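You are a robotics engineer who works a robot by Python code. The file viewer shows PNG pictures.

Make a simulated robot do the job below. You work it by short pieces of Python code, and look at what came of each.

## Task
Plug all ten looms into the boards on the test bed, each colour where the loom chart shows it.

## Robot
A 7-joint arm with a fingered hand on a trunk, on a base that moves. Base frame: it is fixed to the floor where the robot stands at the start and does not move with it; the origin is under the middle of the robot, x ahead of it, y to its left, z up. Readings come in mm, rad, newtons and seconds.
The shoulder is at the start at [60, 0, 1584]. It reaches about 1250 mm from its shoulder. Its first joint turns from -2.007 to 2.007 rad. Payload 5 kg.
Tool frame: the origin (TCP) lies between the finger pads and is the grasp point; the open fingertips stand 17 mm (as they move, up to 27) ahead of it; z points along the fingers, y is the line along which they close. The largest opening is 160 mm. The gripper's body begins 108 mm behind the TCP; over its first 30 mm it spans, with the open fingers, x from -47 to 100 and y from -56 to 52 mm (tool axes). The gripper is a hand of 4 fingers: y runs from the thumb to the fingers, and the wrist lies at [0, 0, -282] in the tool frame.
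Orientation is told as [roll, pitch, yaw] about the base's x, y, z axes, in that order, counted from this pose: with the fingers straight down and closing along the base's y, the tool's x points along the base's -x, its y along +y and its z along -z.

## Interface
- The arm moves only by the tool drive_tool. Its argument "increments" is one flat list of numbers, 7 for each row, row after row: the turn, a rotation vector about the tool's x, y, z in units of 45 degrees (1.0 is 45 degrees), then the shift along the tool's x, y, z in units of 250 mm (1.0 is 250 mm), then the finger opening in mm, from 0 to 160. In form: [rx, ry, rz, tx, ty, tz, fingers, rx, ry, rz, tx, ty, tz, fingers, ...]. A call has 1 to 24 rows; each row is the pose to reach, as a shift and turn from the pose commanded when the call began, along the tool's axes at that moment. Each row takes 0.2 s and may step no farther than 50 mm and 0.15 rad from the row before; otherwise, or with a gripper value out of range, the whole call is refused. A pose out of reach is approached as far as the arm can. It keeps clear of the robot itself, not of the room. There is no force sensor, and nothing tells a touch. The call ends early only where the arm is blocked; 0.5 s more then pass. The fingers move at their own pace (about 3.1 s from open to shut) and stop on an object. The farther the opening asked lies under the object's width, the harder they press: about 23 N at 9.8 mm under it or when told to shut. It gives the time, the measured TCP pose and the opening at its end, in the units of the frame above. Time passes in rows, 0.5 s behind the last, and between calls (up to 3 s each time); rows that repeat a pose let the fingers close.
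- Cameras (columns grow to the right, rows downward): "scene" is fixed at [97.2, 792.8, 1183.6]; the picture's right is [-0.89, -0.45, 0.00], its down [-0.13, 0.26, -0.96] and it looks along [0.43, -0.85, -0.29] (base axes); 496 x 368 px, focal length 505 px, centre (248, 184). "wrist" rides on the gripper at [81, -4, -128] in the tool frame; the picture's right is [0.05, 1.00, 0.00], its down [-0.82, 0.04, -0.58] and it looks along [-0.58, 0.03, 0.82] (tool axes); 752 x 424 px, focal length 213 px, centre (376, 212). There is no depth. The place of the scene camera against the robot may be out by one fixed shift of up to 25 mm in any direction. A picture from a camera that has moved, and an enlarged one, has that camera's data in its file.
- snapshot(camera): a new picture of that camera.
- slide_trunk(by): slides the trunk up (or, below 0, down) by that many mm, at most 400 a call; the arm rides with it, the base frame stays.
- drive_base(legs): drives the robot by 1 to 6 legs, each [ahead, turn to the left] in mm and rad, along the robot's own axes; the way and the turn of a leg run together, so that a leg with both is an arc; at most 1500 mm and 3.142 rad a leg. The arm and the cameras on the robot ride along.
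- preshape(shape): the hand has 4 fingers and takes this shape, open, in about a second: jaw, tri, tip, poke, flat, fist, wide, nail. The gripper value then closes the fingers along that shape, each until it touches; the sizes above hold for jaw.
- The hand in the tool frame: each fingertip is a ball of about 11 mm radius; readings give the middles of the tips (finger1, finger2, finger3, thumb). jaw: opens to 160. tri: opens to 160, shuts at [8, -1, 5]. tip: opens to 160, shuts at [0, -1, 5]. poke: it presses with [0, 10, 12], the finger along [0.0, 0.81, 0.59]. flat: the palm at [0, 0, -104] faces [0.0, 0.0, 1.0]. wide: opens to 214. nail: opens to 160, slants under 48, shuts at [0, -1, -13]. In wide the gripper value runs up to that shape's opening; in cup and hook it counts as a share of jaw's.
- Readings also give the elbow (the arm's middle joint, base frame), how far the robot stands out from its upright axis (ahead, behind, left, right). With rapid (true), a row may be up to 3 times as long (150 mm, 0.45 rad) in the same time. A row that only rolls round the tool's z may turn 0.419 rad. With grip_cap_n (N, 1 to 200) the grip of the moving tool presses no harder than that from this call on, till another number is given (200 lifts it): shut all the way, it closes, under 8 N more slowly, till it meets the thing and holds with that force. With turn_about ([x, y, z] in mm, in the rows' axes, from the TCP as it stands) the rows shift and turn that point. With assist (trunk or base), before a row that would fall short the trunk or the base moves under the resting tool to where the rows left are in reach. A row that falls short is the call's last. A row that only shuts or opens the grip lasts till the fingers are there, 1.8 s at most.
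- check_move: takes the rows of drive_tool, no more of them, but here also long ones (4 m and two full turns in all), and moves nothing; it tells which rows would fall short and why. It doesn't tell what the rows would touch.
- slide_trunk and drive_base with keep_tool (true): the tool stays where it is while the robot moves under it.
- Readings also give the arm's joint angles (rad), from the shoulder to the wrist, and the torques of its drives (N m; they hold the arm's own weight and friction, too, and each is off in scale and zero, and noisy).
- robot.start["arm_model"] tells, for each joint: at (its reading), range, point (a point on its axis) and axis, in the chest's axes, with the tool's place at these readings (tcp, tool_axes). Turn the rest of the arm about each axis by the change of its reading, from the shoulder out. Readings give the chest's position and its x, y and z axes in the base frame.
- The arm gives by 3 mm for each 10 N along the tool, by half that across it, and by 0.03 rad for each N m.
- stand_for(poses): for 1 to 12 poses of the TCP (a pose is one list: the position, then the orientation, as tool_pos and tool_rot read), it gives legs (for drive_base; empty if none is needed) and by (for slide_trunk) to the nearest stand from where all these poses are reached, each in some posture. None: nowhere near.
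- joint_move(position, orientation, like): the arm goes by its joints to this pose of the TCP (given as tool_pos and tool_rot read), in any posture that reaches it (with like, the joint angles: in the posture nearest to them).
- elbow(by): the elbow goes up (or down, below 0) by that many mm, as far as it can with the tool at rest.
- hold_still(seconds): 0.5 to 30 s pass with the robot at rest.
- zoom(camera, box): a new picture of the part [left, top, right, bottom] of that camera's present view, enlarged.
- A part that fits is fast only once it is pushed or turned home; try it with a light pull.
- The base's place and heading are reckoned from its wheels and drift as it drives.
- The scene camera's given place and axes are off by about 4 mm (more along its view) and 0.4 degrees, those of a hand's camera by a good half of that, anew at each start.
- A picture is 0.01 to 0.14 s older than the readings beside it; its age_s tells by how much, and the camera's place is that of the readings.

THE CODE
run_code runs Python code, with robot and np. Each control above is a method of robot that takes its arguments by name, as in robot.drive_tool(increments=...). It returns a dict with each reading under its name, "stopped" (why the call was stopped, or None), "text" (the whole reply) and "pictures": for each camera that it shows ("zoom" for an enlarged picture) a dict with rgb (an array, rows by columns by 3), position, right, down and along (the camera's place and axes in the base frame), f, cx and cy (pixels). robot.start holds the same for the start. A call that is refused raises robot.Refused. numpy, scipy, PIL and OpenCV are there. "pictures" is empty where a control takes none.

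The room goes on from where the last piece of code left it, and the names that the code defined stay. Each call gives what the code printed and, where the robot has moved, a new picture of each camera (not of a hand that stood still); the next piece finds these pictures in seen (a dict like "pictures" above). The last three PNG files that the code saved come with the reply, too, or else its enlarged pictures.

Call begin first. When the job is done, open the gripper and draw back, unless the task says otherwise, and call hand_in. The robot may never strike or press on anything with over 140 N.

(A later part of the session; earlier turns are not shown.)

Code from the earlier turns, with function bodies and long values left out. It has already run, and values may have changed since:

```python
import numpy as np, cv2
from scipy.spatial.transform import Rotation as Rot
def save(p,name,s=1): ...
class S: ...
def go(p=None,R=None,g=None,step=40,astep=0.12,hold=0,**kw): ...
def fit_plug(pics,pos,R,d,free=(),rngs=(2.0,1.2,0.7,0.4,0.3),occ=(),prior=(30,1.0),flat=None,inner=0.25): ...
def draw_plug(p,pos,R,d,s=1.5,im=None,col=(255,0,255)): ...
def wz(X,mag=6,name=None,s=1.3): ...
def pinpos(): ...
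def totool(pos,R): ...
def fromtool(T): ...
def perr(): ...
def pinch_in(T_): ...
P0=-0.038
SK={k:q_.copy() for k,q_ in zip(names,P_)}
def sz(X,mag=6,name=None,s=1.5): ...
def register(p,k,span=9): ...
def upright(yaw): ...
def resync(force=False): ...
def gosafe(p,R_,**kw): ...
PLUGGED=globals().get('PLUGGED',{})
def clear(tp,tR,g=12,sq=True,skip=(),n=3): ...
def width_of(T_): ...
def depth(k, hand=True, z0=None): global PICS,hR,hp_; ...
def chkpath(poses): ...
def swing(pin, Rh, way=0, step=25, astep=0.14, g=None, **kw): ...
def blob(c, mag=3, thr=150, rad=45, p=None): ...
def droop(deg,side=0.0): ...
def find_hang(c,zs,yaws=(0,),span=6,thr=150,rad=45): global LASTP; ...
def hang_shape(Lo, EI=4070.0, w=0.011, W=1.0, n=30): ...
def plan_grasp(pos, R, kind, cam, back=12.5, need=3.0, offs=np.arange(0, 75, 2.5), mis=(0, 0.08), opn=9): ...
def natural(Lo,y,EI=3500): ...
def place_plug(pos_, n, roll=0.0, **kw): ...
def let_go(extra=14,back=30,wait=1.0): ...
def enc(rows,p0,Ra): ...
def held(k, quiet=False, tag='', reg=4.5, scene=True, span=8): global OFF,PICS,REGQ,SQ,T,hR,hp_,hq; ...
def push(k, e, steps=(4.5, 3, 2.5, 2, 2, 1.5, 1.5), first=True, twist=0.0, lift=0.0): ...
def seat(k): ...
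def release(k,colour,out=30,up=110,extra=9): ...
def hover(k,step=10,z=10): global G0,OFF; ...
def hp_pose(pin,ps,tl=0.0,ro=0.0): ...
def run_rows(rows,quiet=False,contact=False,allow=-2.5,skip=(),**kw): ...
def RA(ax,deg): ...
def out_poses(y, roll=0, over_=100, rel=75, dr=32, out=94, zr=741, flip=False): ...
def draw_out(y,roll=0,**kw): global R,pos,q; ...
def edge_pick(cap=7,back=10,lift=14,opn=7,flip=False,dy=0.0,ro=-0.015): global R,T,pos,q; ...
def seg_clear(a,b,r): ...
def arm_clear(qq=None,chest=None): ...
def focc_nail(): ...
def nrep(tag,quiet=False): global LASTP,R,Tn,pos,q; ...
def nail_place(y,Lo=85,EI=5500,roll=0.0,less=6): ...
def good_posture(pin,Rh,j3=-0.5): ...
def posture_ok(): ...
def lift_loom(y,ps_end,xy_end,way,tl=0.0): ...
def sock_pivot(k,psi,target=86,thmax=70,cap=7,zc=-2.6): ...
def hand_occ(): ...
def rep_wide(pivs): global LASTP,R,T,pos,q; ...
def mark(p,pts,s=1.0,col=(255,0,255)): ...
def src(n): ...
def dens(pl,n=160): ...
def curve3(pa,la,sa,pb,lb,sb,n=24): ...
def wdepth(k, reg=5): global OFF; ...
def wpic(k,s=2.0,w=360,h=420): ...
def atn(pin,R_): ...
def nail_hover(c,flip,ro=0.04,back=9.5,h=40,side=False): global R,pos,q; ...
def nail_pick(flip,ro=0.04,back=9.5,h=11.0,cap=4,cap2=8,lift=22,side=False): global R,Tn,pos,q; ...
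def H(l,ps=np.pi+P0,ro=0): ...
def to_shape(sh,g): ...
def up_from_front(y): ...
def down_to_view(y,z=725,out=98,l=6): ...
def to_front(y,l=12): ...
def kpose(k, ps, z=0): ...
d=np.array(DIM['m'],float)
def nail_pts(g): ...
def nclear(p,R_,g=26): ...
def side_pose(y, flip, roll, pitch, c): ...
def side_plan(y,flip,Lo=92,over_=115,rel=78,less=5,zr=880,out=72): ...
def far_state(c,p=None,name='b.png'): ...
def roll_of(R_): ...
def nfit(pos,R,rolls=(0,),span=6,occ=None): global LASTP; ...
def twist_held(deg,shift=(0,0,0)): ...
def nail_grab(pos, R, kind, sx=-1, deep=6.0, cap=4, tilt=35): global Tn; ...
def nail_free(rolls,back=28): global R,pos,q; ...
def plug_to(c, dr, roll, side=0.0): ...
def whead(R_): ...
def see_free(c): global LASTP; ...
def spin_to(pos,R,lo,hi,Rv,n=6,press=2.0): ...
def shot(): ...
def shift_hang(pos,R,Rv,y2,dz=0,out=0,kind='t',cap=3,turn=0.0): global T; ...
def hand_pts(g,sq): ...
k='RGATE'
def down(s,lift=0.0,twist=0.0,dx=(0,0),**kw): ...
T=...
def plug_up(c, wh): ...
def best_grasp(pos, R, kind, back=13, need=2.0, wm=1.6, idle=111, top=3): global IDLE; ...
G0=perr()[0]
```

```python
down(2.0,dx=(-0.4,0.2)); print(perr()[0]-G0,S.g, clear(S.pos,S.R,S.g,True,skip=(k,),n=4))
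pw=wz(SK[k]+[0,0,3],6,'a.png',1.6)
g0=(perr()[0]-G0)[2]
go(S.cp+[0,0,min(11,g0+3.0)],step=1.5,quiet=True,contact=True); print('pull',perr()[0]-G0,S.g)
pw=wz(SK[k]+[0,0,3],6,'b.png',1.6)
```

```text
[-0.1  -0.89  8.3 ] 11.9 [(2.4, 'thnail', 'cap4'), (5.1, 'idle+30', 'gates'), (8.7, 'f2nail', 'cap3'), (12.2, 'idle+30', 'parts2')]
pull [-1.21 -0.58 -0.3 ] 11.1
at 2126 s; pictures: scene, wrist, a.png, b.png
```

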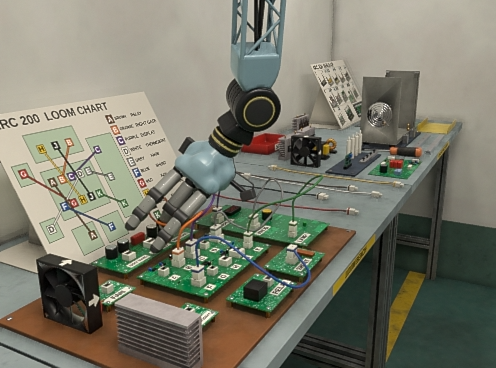

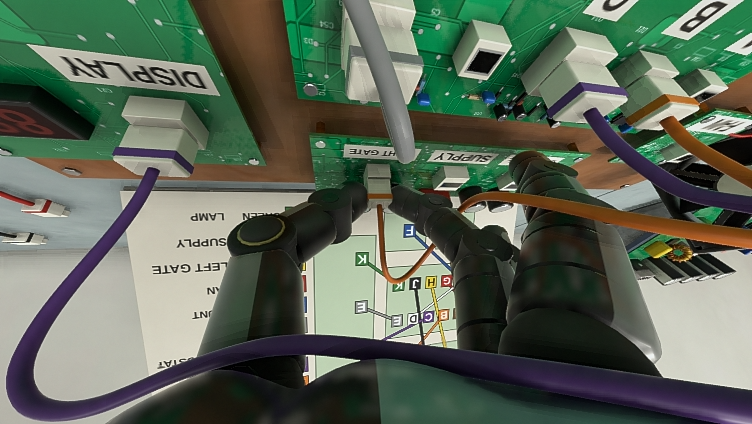

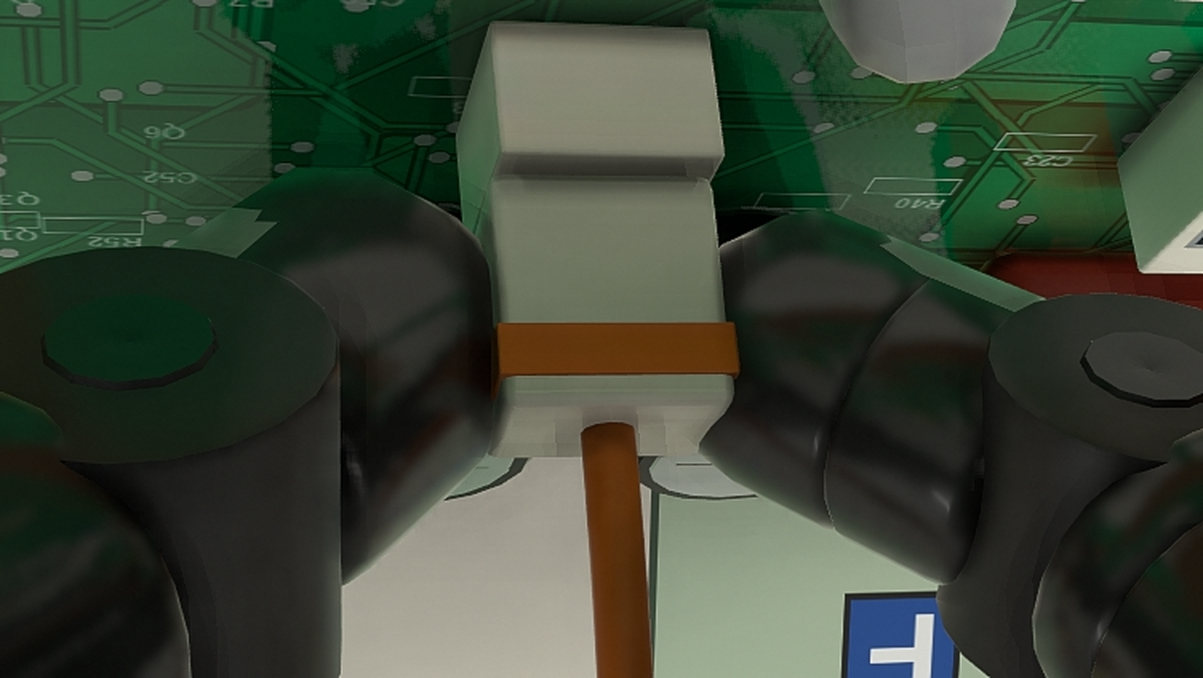

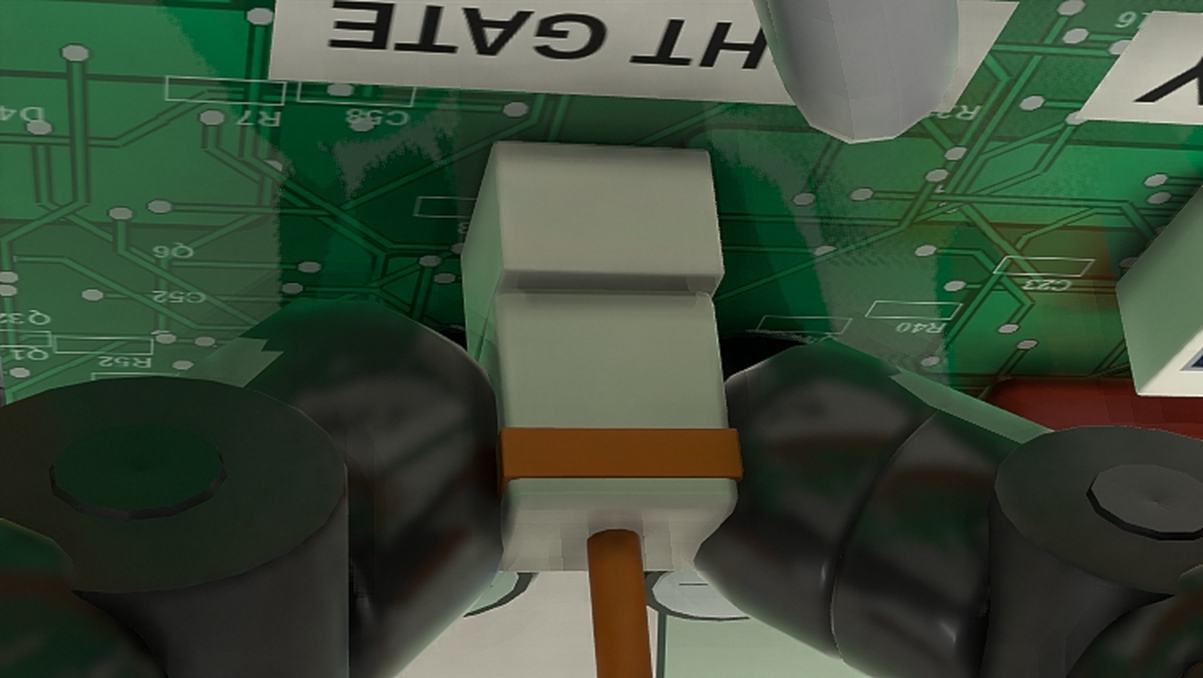

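```python
go(S.cp+[0,0,3],step=1.5,quiet=True,contact=True); print('pull',perr()[0]-G0,S.g)
pw=wz(SK[k]+[0,0,3],6,'b.png',1.6)
```

```text
pull [-0.42 -0.78 -0.7 ] 11.0
at 2127 s; pictures: scene, wrist, b.png
```

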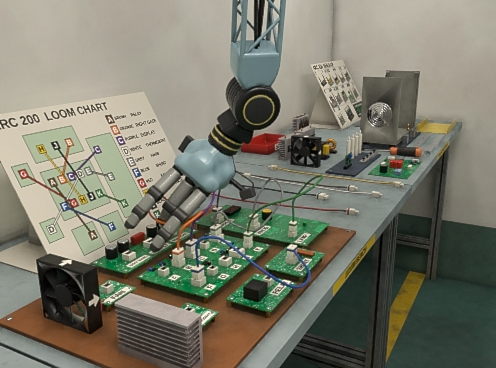

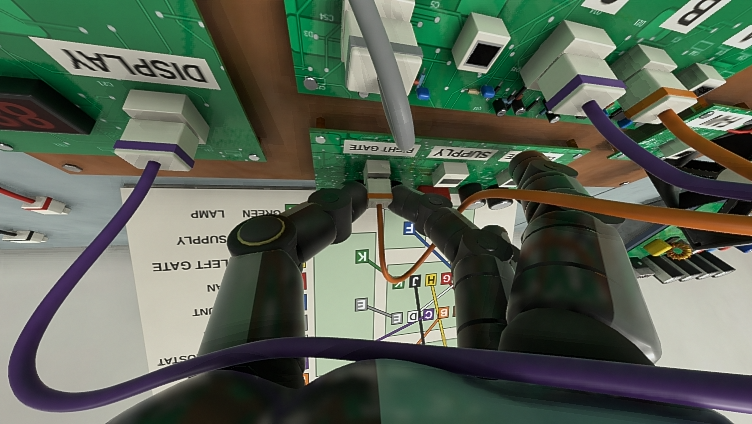

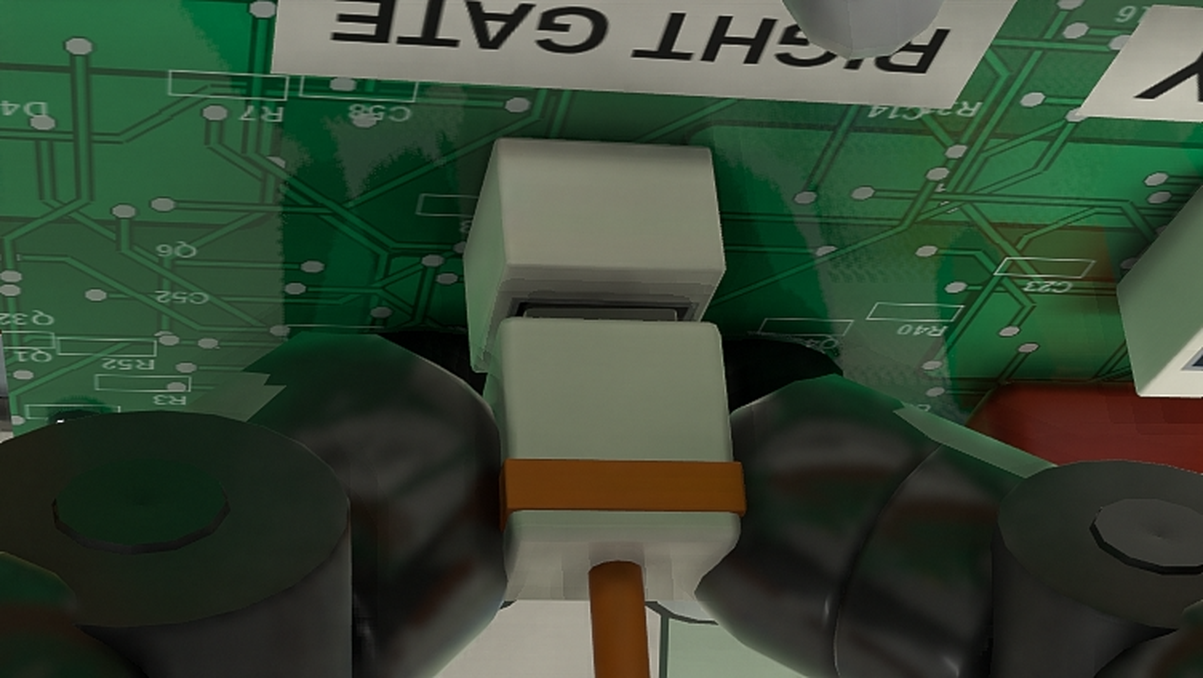

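```python
code='''
def wgap(k,name=None):
    # tip height of the held plug that stands in socket k, from one hand-camera picture, measured arm pose and the board pattern
    global T
    cp,cR=S.cp.copy(),S.cR.copy(); S.cp,S.cR=S.pos.copy(),S.R.copy()
    try:
        p=wz(SK[k]+[0,0,0],4.5); pw=wz(SK[k]+[0,0,6],6); P0_,R0_=fromtool(T); occ=hand_occ(); pp=pinpos(); pi0=pinch_in(T)
        pri=lambda p_,R_:(R_.T@(pp-p_)-pi0)/np.array([0.8,2,0.8]); res=[]
        for rg in ((0.8,0.5,0.35,0.3),(1.6,1,0.6,0.4,0.3)):
            res.append(fit_plug([pw],P0_,R0_,d,rngs=rg,occ=occ,prior=(5,0.06),flat=pri,zmin=P0_[2]-0.3))
            if res[-1][3]>0.85: break
        P1,R1,_,q_=max(res,key=lambda r:r[3])
        if q_>0.6: T=totool(P1,R1)
        _,off,cc=register(p,k,9); c=pw['position']-off; X=P1-off+4*R1[:,2]; r_=X-c; h=r_[:2]/np.linalg.norm(r_[:2])
        z=X[2]-((X-SK[k])[:2]@h)*r_[2]/np.linalg.norm(r_[:2])-SK[k][2]-4
        Rw=max([upright(P0),upright(P0+np.pi)],key=lambda R_:np.trace(R_.T@R1)); ea=Rot.from_matrix(R1@Rw.T).as_rotvec()
        if name: save(draw_plug(pw,P1,R1,d,1.3),name)
    finally: S.cp,S.cR=cp,cR
    print('  tip %.1f'%z,'cc %.2f q %.2f'%(cc,q_),'ang',np.degrees(ea).round(1),'pin',pinch_in(T),'give',perr()[0]-G0,'g',S.g); return z
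'''
open('/workdir/runs/start0/h28.py','w').write(code); exec(code,globals())
wgap(k)
for s_ in (2,2,2,2):
    down(s_); z=wgap(k,'a.png')
print(np.array(S.r['fingertips']))
```

```text
tip -5.6 cc 0.70 q 0.93 ang [ 1.2 -1.4  1.7] pin [ -2.82  -0.74 -12.92] give [-0.42 -0.78 -0.7 ] g 11.0
  tip -5.3 cc 0.70 q 0.92 ang [ 1.5 -1.5  1.6] pin [ -2.57  -0.84 -12.73] give [-0.42 -0.88  1.2 ] g 11.0
  tip -5.3 cc 0.71 q 0.91 ang [ 1.6 -0.9  1.6] pin [ -2.5   -0.87 -12.46] give [-0.22 -0.88  2.8 ] g 11.1
  tip -5.4 cc 0.71 q 0.92 ang [ 1.4 -0.5  1.9] pin [ -2.53  -0.85 -11.96] give [-0.92 -1.08  3.9 ] g 11.1
  tip -6.2 cc 0.67 q 0.89 ang [ 1.7 -0.2  1.9] pin [ -2.44  -0.94 -11.7 ] give [-1.2  -0.08  4.9 ] g 11.5
[[ 29.7  94.8   4. ]
 [  0.2  16.7   5.7]
 [-29.8  94.7   4.6]
 [ -0.3 -17.8   4.2]]
at 2129 s; pictures: scene, wrist, a.png
```

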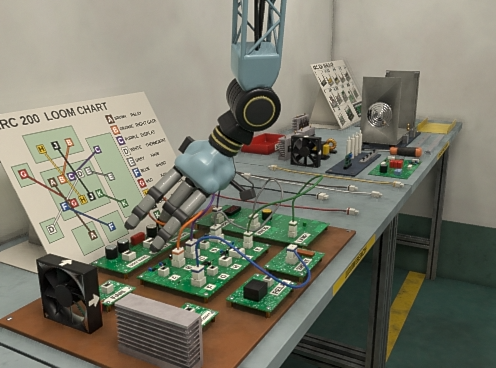

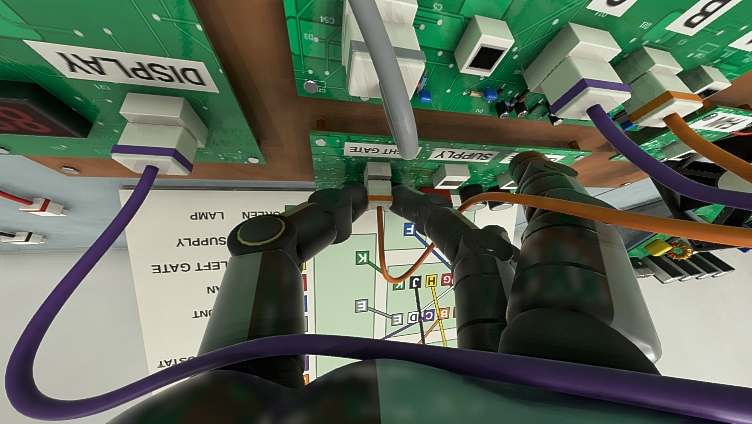

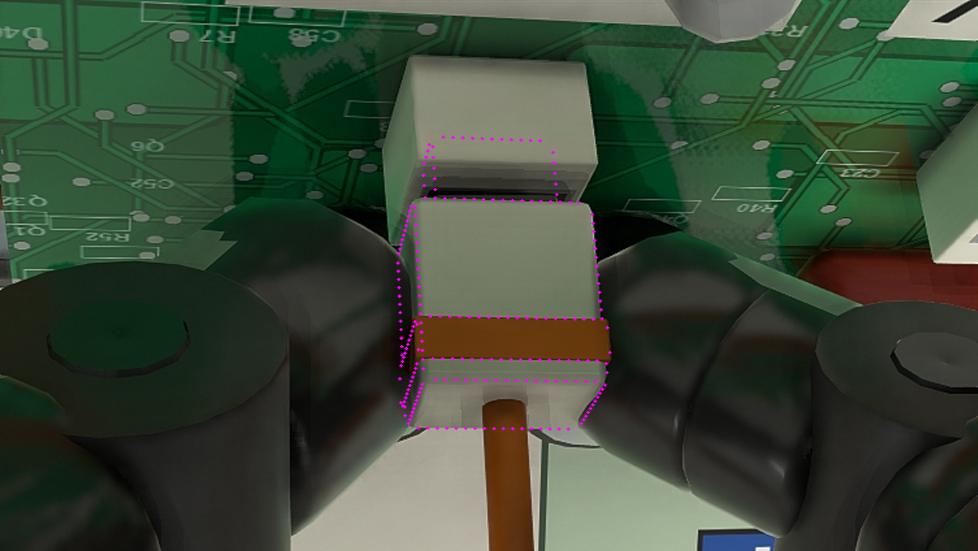

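```python
down(1.5,twist=-0.02,dx=(0,0.3)); z=wgap(k)
for s_ in (1.5,1.5,1.5,1.5):
    down(s_); z=wgap(k,'a.png')
print(np.array(S.r['fingertips']),clear(S.pos,S.R,S.g,True,skip=(k,),n=4))
```

```text
tip -8.0 cc 0.62 q 0.82 ang [ 1.8 -0.1  1.1] pin [ -2.59  -0.9  -11.73] give [-0.59 -0.24  4.4 ] g 11.5
  tip -8.3 cc 0.60 q 0.76 ang [0.5 1.7 1. ] pin [ -2.55  -0.92 -11.47] give [ 0.3  -1.35  5.  ] g 11.6
  tip -8.4 cc 0.59 q 0.73 ang [0.6 0.9 1.7] pin [ -2.67  -0.89 -11.21] give [-0.1  -1.25  6.3 ] g 11.5
  tip -8.4 cc 0.58 q 0.72 ang [0.6 1.  1.8] pin [ -2.73  -1.08 -10.95] give [ 0.   -1.45  7.5 ] g 11.6
  tip -8.5 cc 0.57 q 0.76 ang [0.2 1.2 1.2] pin [ -2.77  -1.29 -10.62] give [-0.9  -2.24  8.5 ] g 12.0
[[ 29.7  94.8   4. ]
 [ -0.4  17.1   6.4]
 [-29.8  94.7   4.6]
 [  0.6 -17.1   3.4]] [(3.3, 'idle+30', 'gates'), (3.8, 'th', 'cap4'), (9.0, 'f2nail', 'cap3'), (12.4, 'idle+30', 'parts2')]
at 2133 s; pictures: scene, wrist, a.png
```

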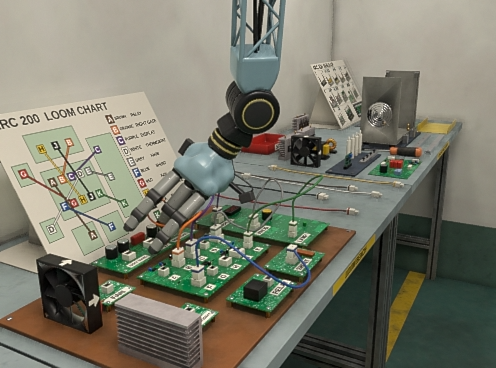

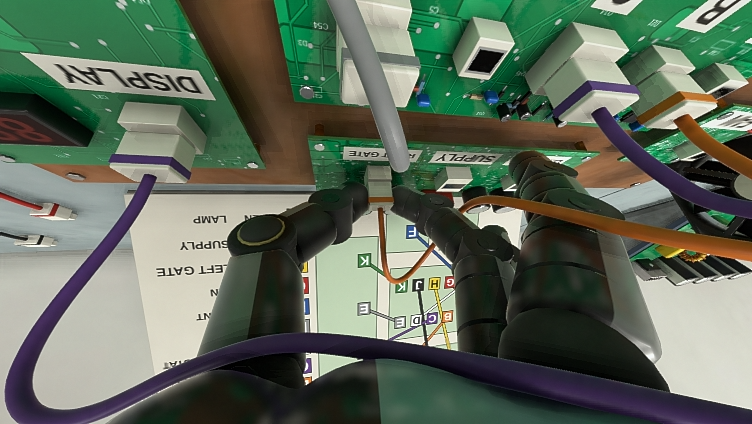

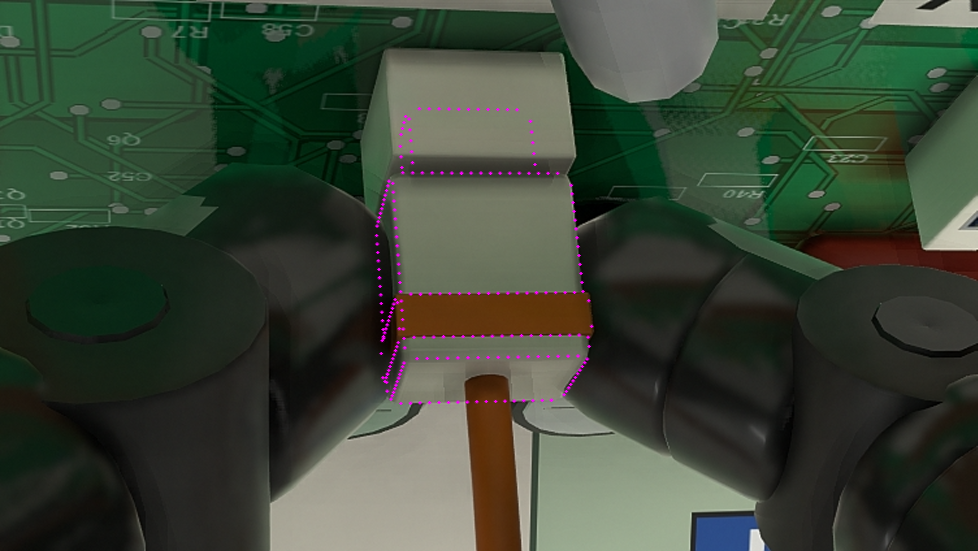

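```python
go(S.cp+[0,0,8],step=1.5,quiet=True,contact=True); wgap(k)
for i in range(8):
    go(S.cp+[0,0,1.0],step=1.5,quiet=True,contact=True); z=wgap(k,'a.png'); print('     tq',np.round(S.r['joint torques'],1) if 'joint torques' in S.r else '')
    if z>-7.6: break
print(S.r.keys())
```

```text
tip -8.5 cc 0.63 q 0.92 ang [0.6 0.  2.1] pin [ -3.09  -1.09 -11.71] give [-0.4  -1.14  2.3 ] g 11.8
  tip -8.4 cc 0.62 q 0.81 ang [ 0.7 -0.   1.7] pin [ -2.94  -1.17 -11.73] give [-0.4  -1.24  1.3 ] g 11.8
     tq [  1.6 -43.8  -3.7  -2.3  -0.1  -1.    0.9]
  tip -8.4 cc 0.62 q 0.88 ang [ 0.8 -0.9  1.8] pin [ -2.94  -1.18 -11.96] give [-0.7  -1.34  0.7 ] g 11.8
     tq [  1.2 -46.   -4.9  -1.7  -0.   -1.2   0.8]
  tip -8.3 cc 0.62 q 0.88 ang [ 1.2 -0.8  1.5] pin [ -2.99  -1.13 -12.12] give [-1.11 -2.03 -0.3 ] g 11.7
     tq [  0.2 -47.5  -4.2  -3.8   0.   -1.7   0.8]
  tip -7.9 cc 0.64 q 0.88 ang [ 1.2 -0.1  1.5] pin [ -2.89  -0.99 -12.51] give [-1.22 -1.83  0.3 ] g 11.4
     tq [  0.7 -50.   -4.   -5.4   0.2  -2.3   0.8]
  tip -7.0 cc 0.70 q 0.86 ang [ 1.1 -0.7  1. ] pin [ -2.69  -1.   -12.6 ] give [-1.41 -0.83 -0.6 ] g 11.3
     tq [  0.5 -51.   -4.6  -5.6   0.2  -2.4   0.7]
dict_keys(['stopped', 'text', 'time', 'tool_pos', 'tool_rot', 'grip_width', 'shape', 'fingertips', 'joint angles', 'joint torques', 'elbow', "joints allow a turn about the tool's z of", 'trunk travel left (down, up)', 'robot x, y, heading', 'stands out', 'chest position', 'chest axes', 'pictures'])
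at 2136 s; pictures: scene, wrist, a.png
```

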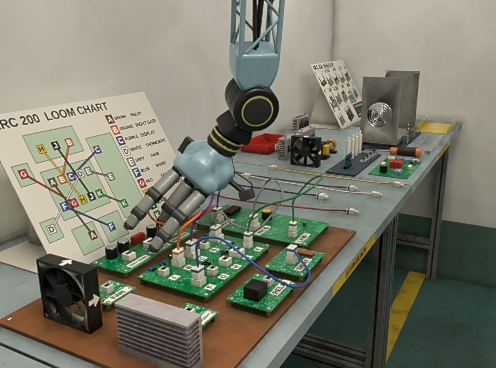

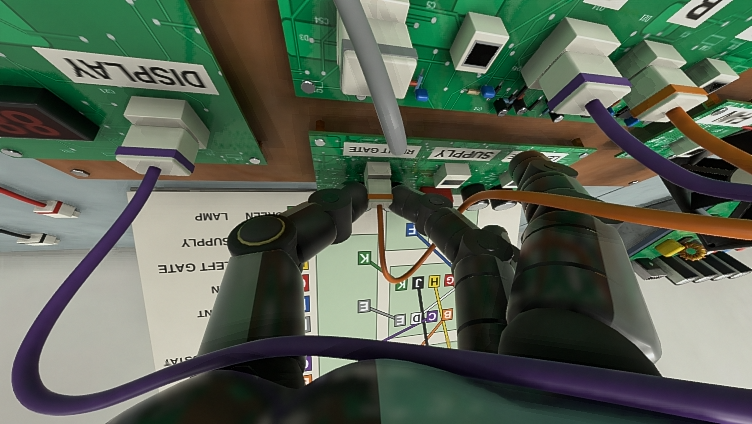

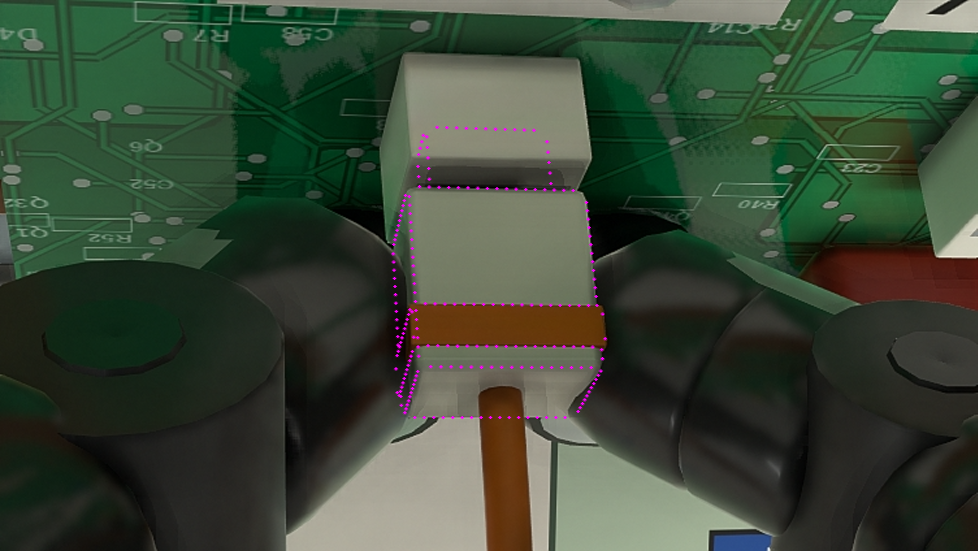

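```python
down(5); wgap(k)
for s_ in (2,2,1.5,1.5):
    down(s_); z=wgap(k); print('     tq',np.round(S.r['joint torques'],1))
go(S.cp+[0,0,7],step=1.5,quiet=True,contact=True); wgap(k,'a.png'); print('     tq',np.round(S.r['joint torques'],1))
```

```text
tip -6.7 cc 0.70 q 0.90 ang [1.3 2.4 1.8] pin [ -2.67  -1.04 -11.64] give [-1.51 -1.43  3.7 ] g 11.5
  tip -7.3 cc 0.63 q 0.89 ang [1.5 2.  2.3] pin [ -2.59  -1.02 -11.31] give [-1.11 -1.83  5.2 ] g 11.7
     tq [ -1.8 -39.6  -1.6  -1.4  -0.5  -0.7   0.7]
  tip -8.2 cc 0.58 q 0.75 ang [1.1 2.3 2.3] pin [ -2.68  -1.04 -11.22] give [-0.19 -0.75  5.2 ] g 11.8
     tq [ -1.4 -38.4  -0.9  -1.4  -0.6  -0.6   0.8]
  tip -8.3 cc 0.58 q 0.72 ang [0.9 2.4 2.3] pin [ -2.83  -1.2  -10.96] give [-0.09 -0.95  6.3 ] g 11.9
     tq [  0.3 -37.3  -1.3  -0.8  -0.7  -0.1   0.8]
  tip -8.3 cc 0.59 q 0.71 ang [1.  2.6 2.2] pin [ -2.99  -1.35 -10.67] give [ 0.5  -2.05  7.81] g 12.0
     tq [  0.9 -35.2  -1.7  -0.2  -0.8   0.2   0.8]
  tip -8.2 cc 0.63 q 0.92 ang [0.5 1.8 2.3] pin [ -3.15  -0.98 -11.6 ] give [ 0.21 -0.05  2.7 ] g 11.6
     tq [ -2.  -44.7  -2.3  -4.   -0.4  -1.8   0.7]
at 2142 s; pictures: scene, wrist, a.png
```

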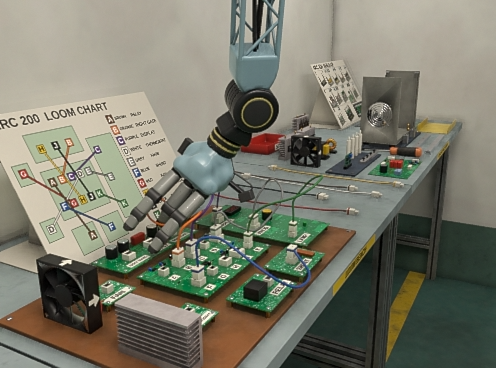

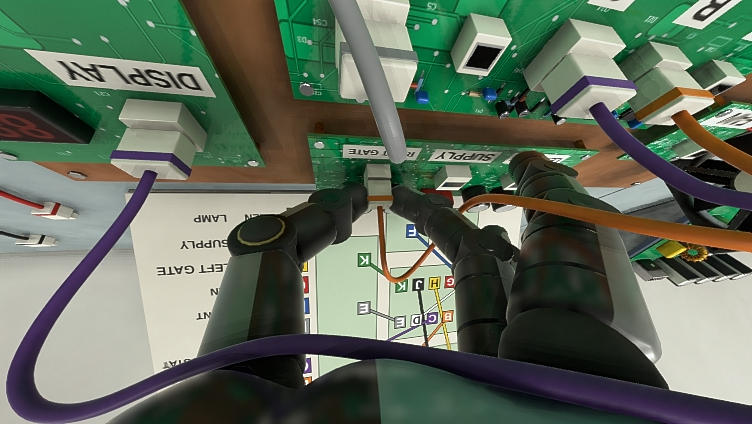

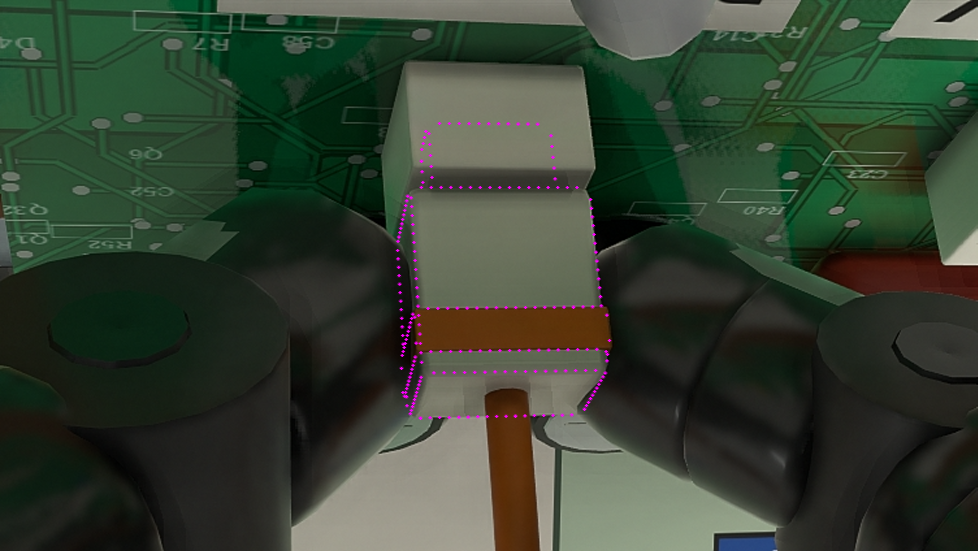

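```python
go(g=width_of(T)+9,hold=3,quiet=True,contact=True); PLUGGED[k]='orange'; print('tq',np.round(S.r['joint torques'],1),perr()[0]-G0); resync()
go(S.cp+[0,0,25],step=5,quiet=True); print('tq',np.round(S.r['joint torques'],1),perr()[0]-G0)
gosafe(S.cp+[-20,0,30],S.cR,step=8,quiet=True)
pb=sz([610,80,860],3,'b.png',2.0)
```

```text
tq [  0.3 -44.1  -3.4  -2.9  -0.1  -1.3   0.7] [ 0.7  -1.05  2.8 ]
tq [  0.6 -44.1  -2.8  -3.9  -0.1  -1.3   0.7] [-0.9  -1.21  2.4 ]
at 2146 s; pictures: scene, wrist, b.png
```

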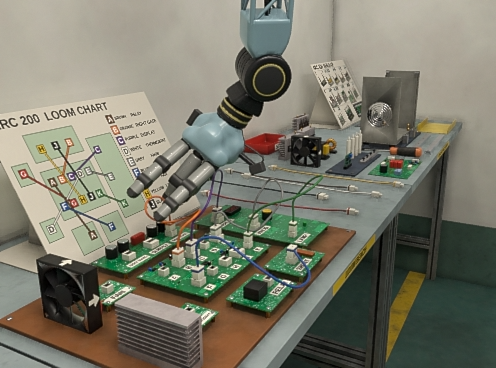

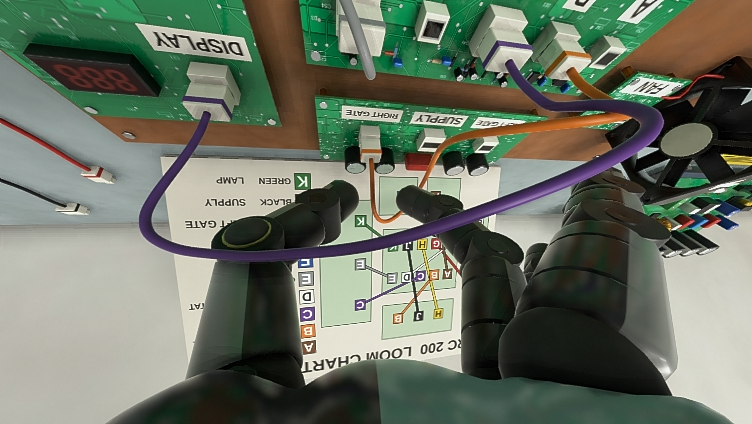

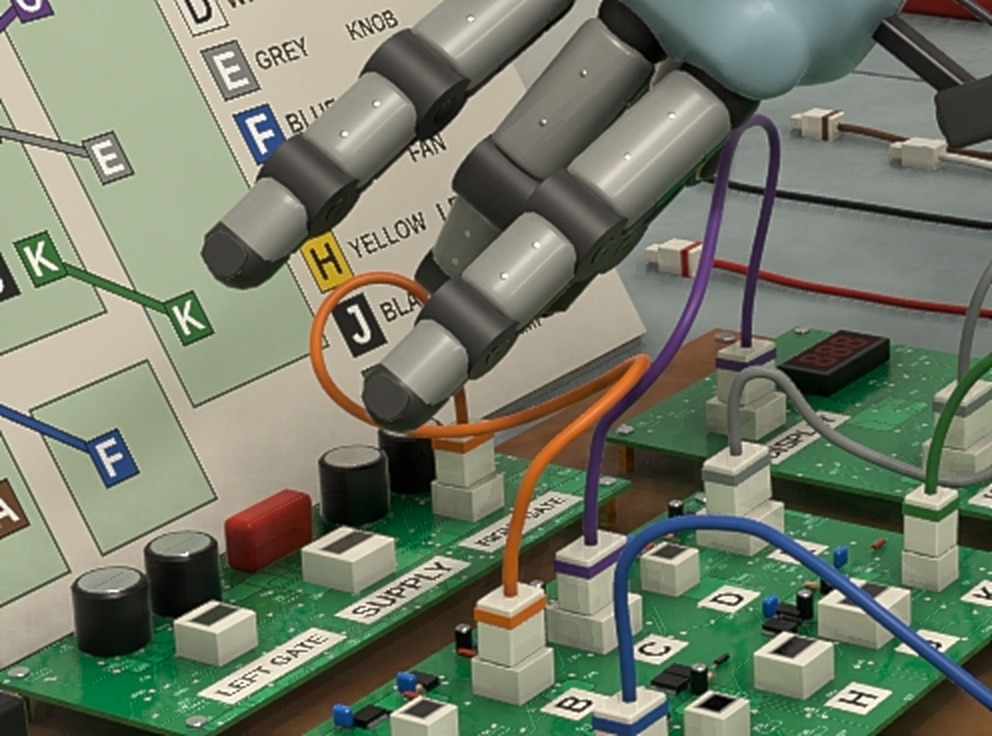

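```python
gosafe(S.cp+[-10,0,90],S.cR,step=15,quiet=True)
print(depth(k,False))
gosafe(S.cp+[-90,40,60],S.cR,step=20,quiet=True)
pb=sz([580,100,860],3,'b.png',2.2); pa=wz([580,100,830],2.2,'a.png',1.6)
for n in ['nail_hover','nail_pick','nail_place','up_from_front','to_front','down_to_view','find_hang','plan_grasp','to_shape','side_plan','side_pose','good_posture']: print(src(n))
```

```text
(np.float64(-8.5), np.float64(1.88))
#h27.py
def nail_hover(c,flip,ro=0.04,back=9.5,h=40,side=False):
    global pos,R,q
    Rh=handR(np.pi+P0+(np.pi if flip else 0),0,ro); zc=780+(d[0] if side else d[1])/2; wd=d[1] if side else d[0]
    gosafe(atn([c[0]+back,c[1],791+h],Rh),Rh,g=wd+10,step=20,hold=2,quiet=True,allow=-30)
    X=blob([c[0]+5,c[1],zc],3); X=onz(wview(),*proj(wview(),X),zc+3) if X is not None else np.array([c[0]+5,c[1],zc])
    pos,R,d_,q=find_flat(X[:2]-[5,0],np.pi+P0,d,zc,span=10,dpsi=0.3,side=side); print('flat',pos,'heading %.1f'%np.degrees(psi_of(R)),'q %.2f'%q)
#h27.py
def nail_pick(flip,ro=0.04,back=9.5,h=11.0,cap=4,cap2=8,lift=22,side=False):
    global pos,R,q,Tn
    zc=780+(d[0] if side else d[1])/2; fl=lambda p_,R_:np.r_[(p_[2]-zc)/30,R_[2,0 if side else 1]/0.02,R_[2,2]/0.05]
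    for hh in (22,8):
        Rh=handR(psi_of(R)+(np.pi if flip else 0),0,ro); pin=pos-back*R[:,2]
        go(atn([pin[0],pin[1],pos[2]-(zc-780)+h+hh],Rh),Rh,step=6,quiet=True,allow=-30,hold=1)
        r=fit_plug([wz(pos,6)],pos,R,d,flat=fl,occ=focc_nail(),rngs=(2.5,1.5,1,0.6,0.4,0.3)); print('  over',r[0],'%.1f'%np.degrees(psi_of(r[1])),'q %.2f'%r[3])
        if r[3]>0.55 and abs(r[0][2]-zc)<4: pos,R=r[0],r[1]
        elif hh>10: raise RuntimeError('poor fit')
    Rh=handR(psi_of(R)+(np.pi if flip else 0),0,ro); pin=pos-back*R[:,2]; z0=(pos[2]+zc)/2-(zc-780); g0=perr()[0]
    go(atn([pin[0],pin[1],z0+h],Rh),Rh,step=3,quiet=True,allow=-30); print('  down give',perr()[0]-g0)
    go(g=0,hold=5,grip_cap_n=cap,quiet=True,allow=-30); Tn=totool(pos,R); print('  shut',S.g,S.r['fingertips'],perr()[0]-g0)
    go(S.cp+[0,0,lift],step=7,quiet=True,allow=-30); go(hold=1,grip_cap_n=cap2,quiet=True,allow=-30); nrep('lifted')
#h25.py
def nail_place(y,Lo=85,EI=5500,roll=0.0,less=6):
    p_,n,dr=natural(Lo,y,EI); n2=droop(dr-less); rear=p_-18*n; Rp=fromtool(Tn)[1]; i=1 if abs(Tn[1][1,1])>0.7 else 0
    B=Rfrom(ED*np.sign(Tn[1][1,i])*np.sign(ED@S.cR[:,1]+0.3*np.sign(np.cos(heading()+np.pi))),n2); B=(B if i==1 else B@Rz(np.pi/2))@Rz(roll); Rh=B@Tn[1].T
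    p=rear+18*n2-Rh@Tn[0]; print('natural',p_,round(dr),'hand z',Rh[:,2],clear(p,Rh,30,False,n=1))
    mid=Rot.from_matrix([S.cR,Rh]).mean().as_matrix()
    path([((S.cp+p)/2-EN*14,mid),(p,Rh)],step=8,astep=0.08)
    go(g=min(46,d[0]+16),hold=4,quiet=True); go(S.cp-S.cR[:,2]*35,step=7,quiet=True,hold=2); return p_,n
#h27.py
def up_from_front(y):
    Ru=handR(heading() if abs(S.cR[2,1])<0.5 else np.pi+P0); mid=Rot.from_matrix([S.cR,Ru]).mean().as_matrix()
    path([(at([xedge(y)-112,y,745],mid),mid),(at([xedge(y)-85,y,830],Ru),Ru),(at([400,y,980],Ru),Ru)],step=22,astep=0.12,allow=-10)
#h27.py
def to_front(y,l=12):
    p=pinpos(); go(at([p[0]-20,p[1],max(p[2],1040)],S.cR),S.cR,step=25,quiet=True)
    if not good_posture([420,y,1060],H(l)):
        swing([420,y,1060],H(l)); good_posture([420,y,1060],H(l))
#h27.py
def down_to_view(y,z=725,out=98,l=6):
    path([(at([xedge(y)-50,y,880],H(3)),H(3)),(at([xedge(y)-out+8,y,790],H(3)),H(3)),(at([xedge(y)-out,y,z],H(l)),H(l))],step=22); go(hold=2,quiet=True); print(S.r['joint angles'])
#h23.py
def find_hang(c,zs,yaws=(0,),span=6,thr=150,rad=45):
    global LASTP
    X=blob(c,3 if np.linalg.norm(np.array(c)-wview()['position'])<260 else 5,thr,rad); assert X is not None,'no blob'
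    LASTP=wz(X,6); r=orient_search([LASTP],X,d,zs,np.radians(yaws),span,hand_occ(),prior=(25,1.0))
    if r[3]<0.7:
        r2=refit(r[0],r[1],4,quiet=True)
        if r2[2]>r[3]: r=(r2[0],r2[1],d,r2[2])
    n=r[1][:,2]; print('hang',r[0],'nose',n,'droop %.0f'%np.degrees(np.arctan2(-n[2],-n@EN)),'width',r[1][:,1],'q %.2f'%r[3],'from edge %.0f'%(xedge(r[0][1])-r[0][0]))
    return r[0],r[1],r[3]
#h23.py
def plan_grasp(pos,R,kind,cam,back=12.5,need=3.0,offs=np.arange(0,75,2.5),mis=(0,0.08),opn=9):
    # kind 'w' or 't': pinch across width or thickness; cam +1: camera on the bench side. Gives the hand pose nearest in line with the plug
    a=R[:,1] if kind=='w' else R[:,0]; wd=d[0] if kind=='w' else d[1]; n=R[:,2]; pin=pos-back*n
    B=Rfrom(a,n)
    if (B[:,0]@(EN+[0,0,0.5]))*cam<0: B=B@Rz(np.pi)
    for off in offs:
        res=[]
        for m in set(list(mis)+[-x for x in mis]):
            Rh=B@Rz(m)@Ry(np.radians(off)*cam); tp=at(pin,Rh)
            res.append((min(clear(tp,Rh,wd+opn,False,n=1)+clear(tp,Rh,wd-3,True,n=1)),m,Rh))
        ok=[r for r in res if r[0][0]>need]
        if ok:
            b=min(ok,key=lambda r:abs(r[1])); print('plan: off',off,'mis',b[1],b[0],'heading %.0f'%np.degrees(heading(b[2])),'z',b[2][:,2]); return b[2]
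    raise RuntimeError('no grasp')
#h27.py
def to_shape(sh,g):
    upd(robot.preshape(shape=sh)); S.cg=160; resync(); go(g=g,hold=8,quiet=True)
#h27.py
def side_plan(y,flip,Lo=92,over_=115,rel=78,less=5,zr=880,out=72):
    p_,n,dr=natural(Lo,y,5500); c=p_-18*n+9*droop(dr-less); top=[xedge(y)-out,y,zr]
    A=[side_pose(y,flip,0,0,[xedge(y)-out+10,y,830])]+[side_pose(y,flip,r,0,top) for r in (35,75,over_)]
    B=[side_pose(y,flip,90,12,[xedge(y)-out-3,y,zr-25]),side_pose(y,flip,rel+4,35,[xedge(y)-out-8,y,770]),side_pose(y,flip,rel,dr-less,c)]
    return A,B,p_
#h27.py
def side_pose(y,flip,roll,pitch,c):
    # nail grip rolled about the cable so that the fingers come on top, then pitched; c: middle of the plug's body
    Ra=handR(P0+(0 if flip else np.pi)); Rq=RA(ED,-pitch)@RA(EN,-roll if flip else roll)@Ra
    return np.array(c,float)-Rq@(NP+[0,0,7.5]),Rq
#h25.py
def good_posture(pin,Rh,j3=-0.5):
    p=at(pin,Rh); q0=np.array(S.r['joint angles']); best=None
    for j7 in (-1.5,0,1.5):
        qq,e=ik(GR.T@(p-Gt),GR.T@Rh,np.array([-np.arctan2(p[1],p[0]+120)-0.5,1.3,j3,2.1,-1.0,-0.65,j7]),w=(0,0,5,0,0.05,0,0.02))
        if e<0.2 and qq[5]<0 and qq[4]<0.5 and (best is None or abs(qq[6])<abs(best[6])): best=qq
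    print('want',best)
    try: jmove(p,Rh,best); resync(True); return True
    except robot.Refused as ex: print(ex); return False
at 2150 s; pictures: scene, wrist, b.png, a.png
```

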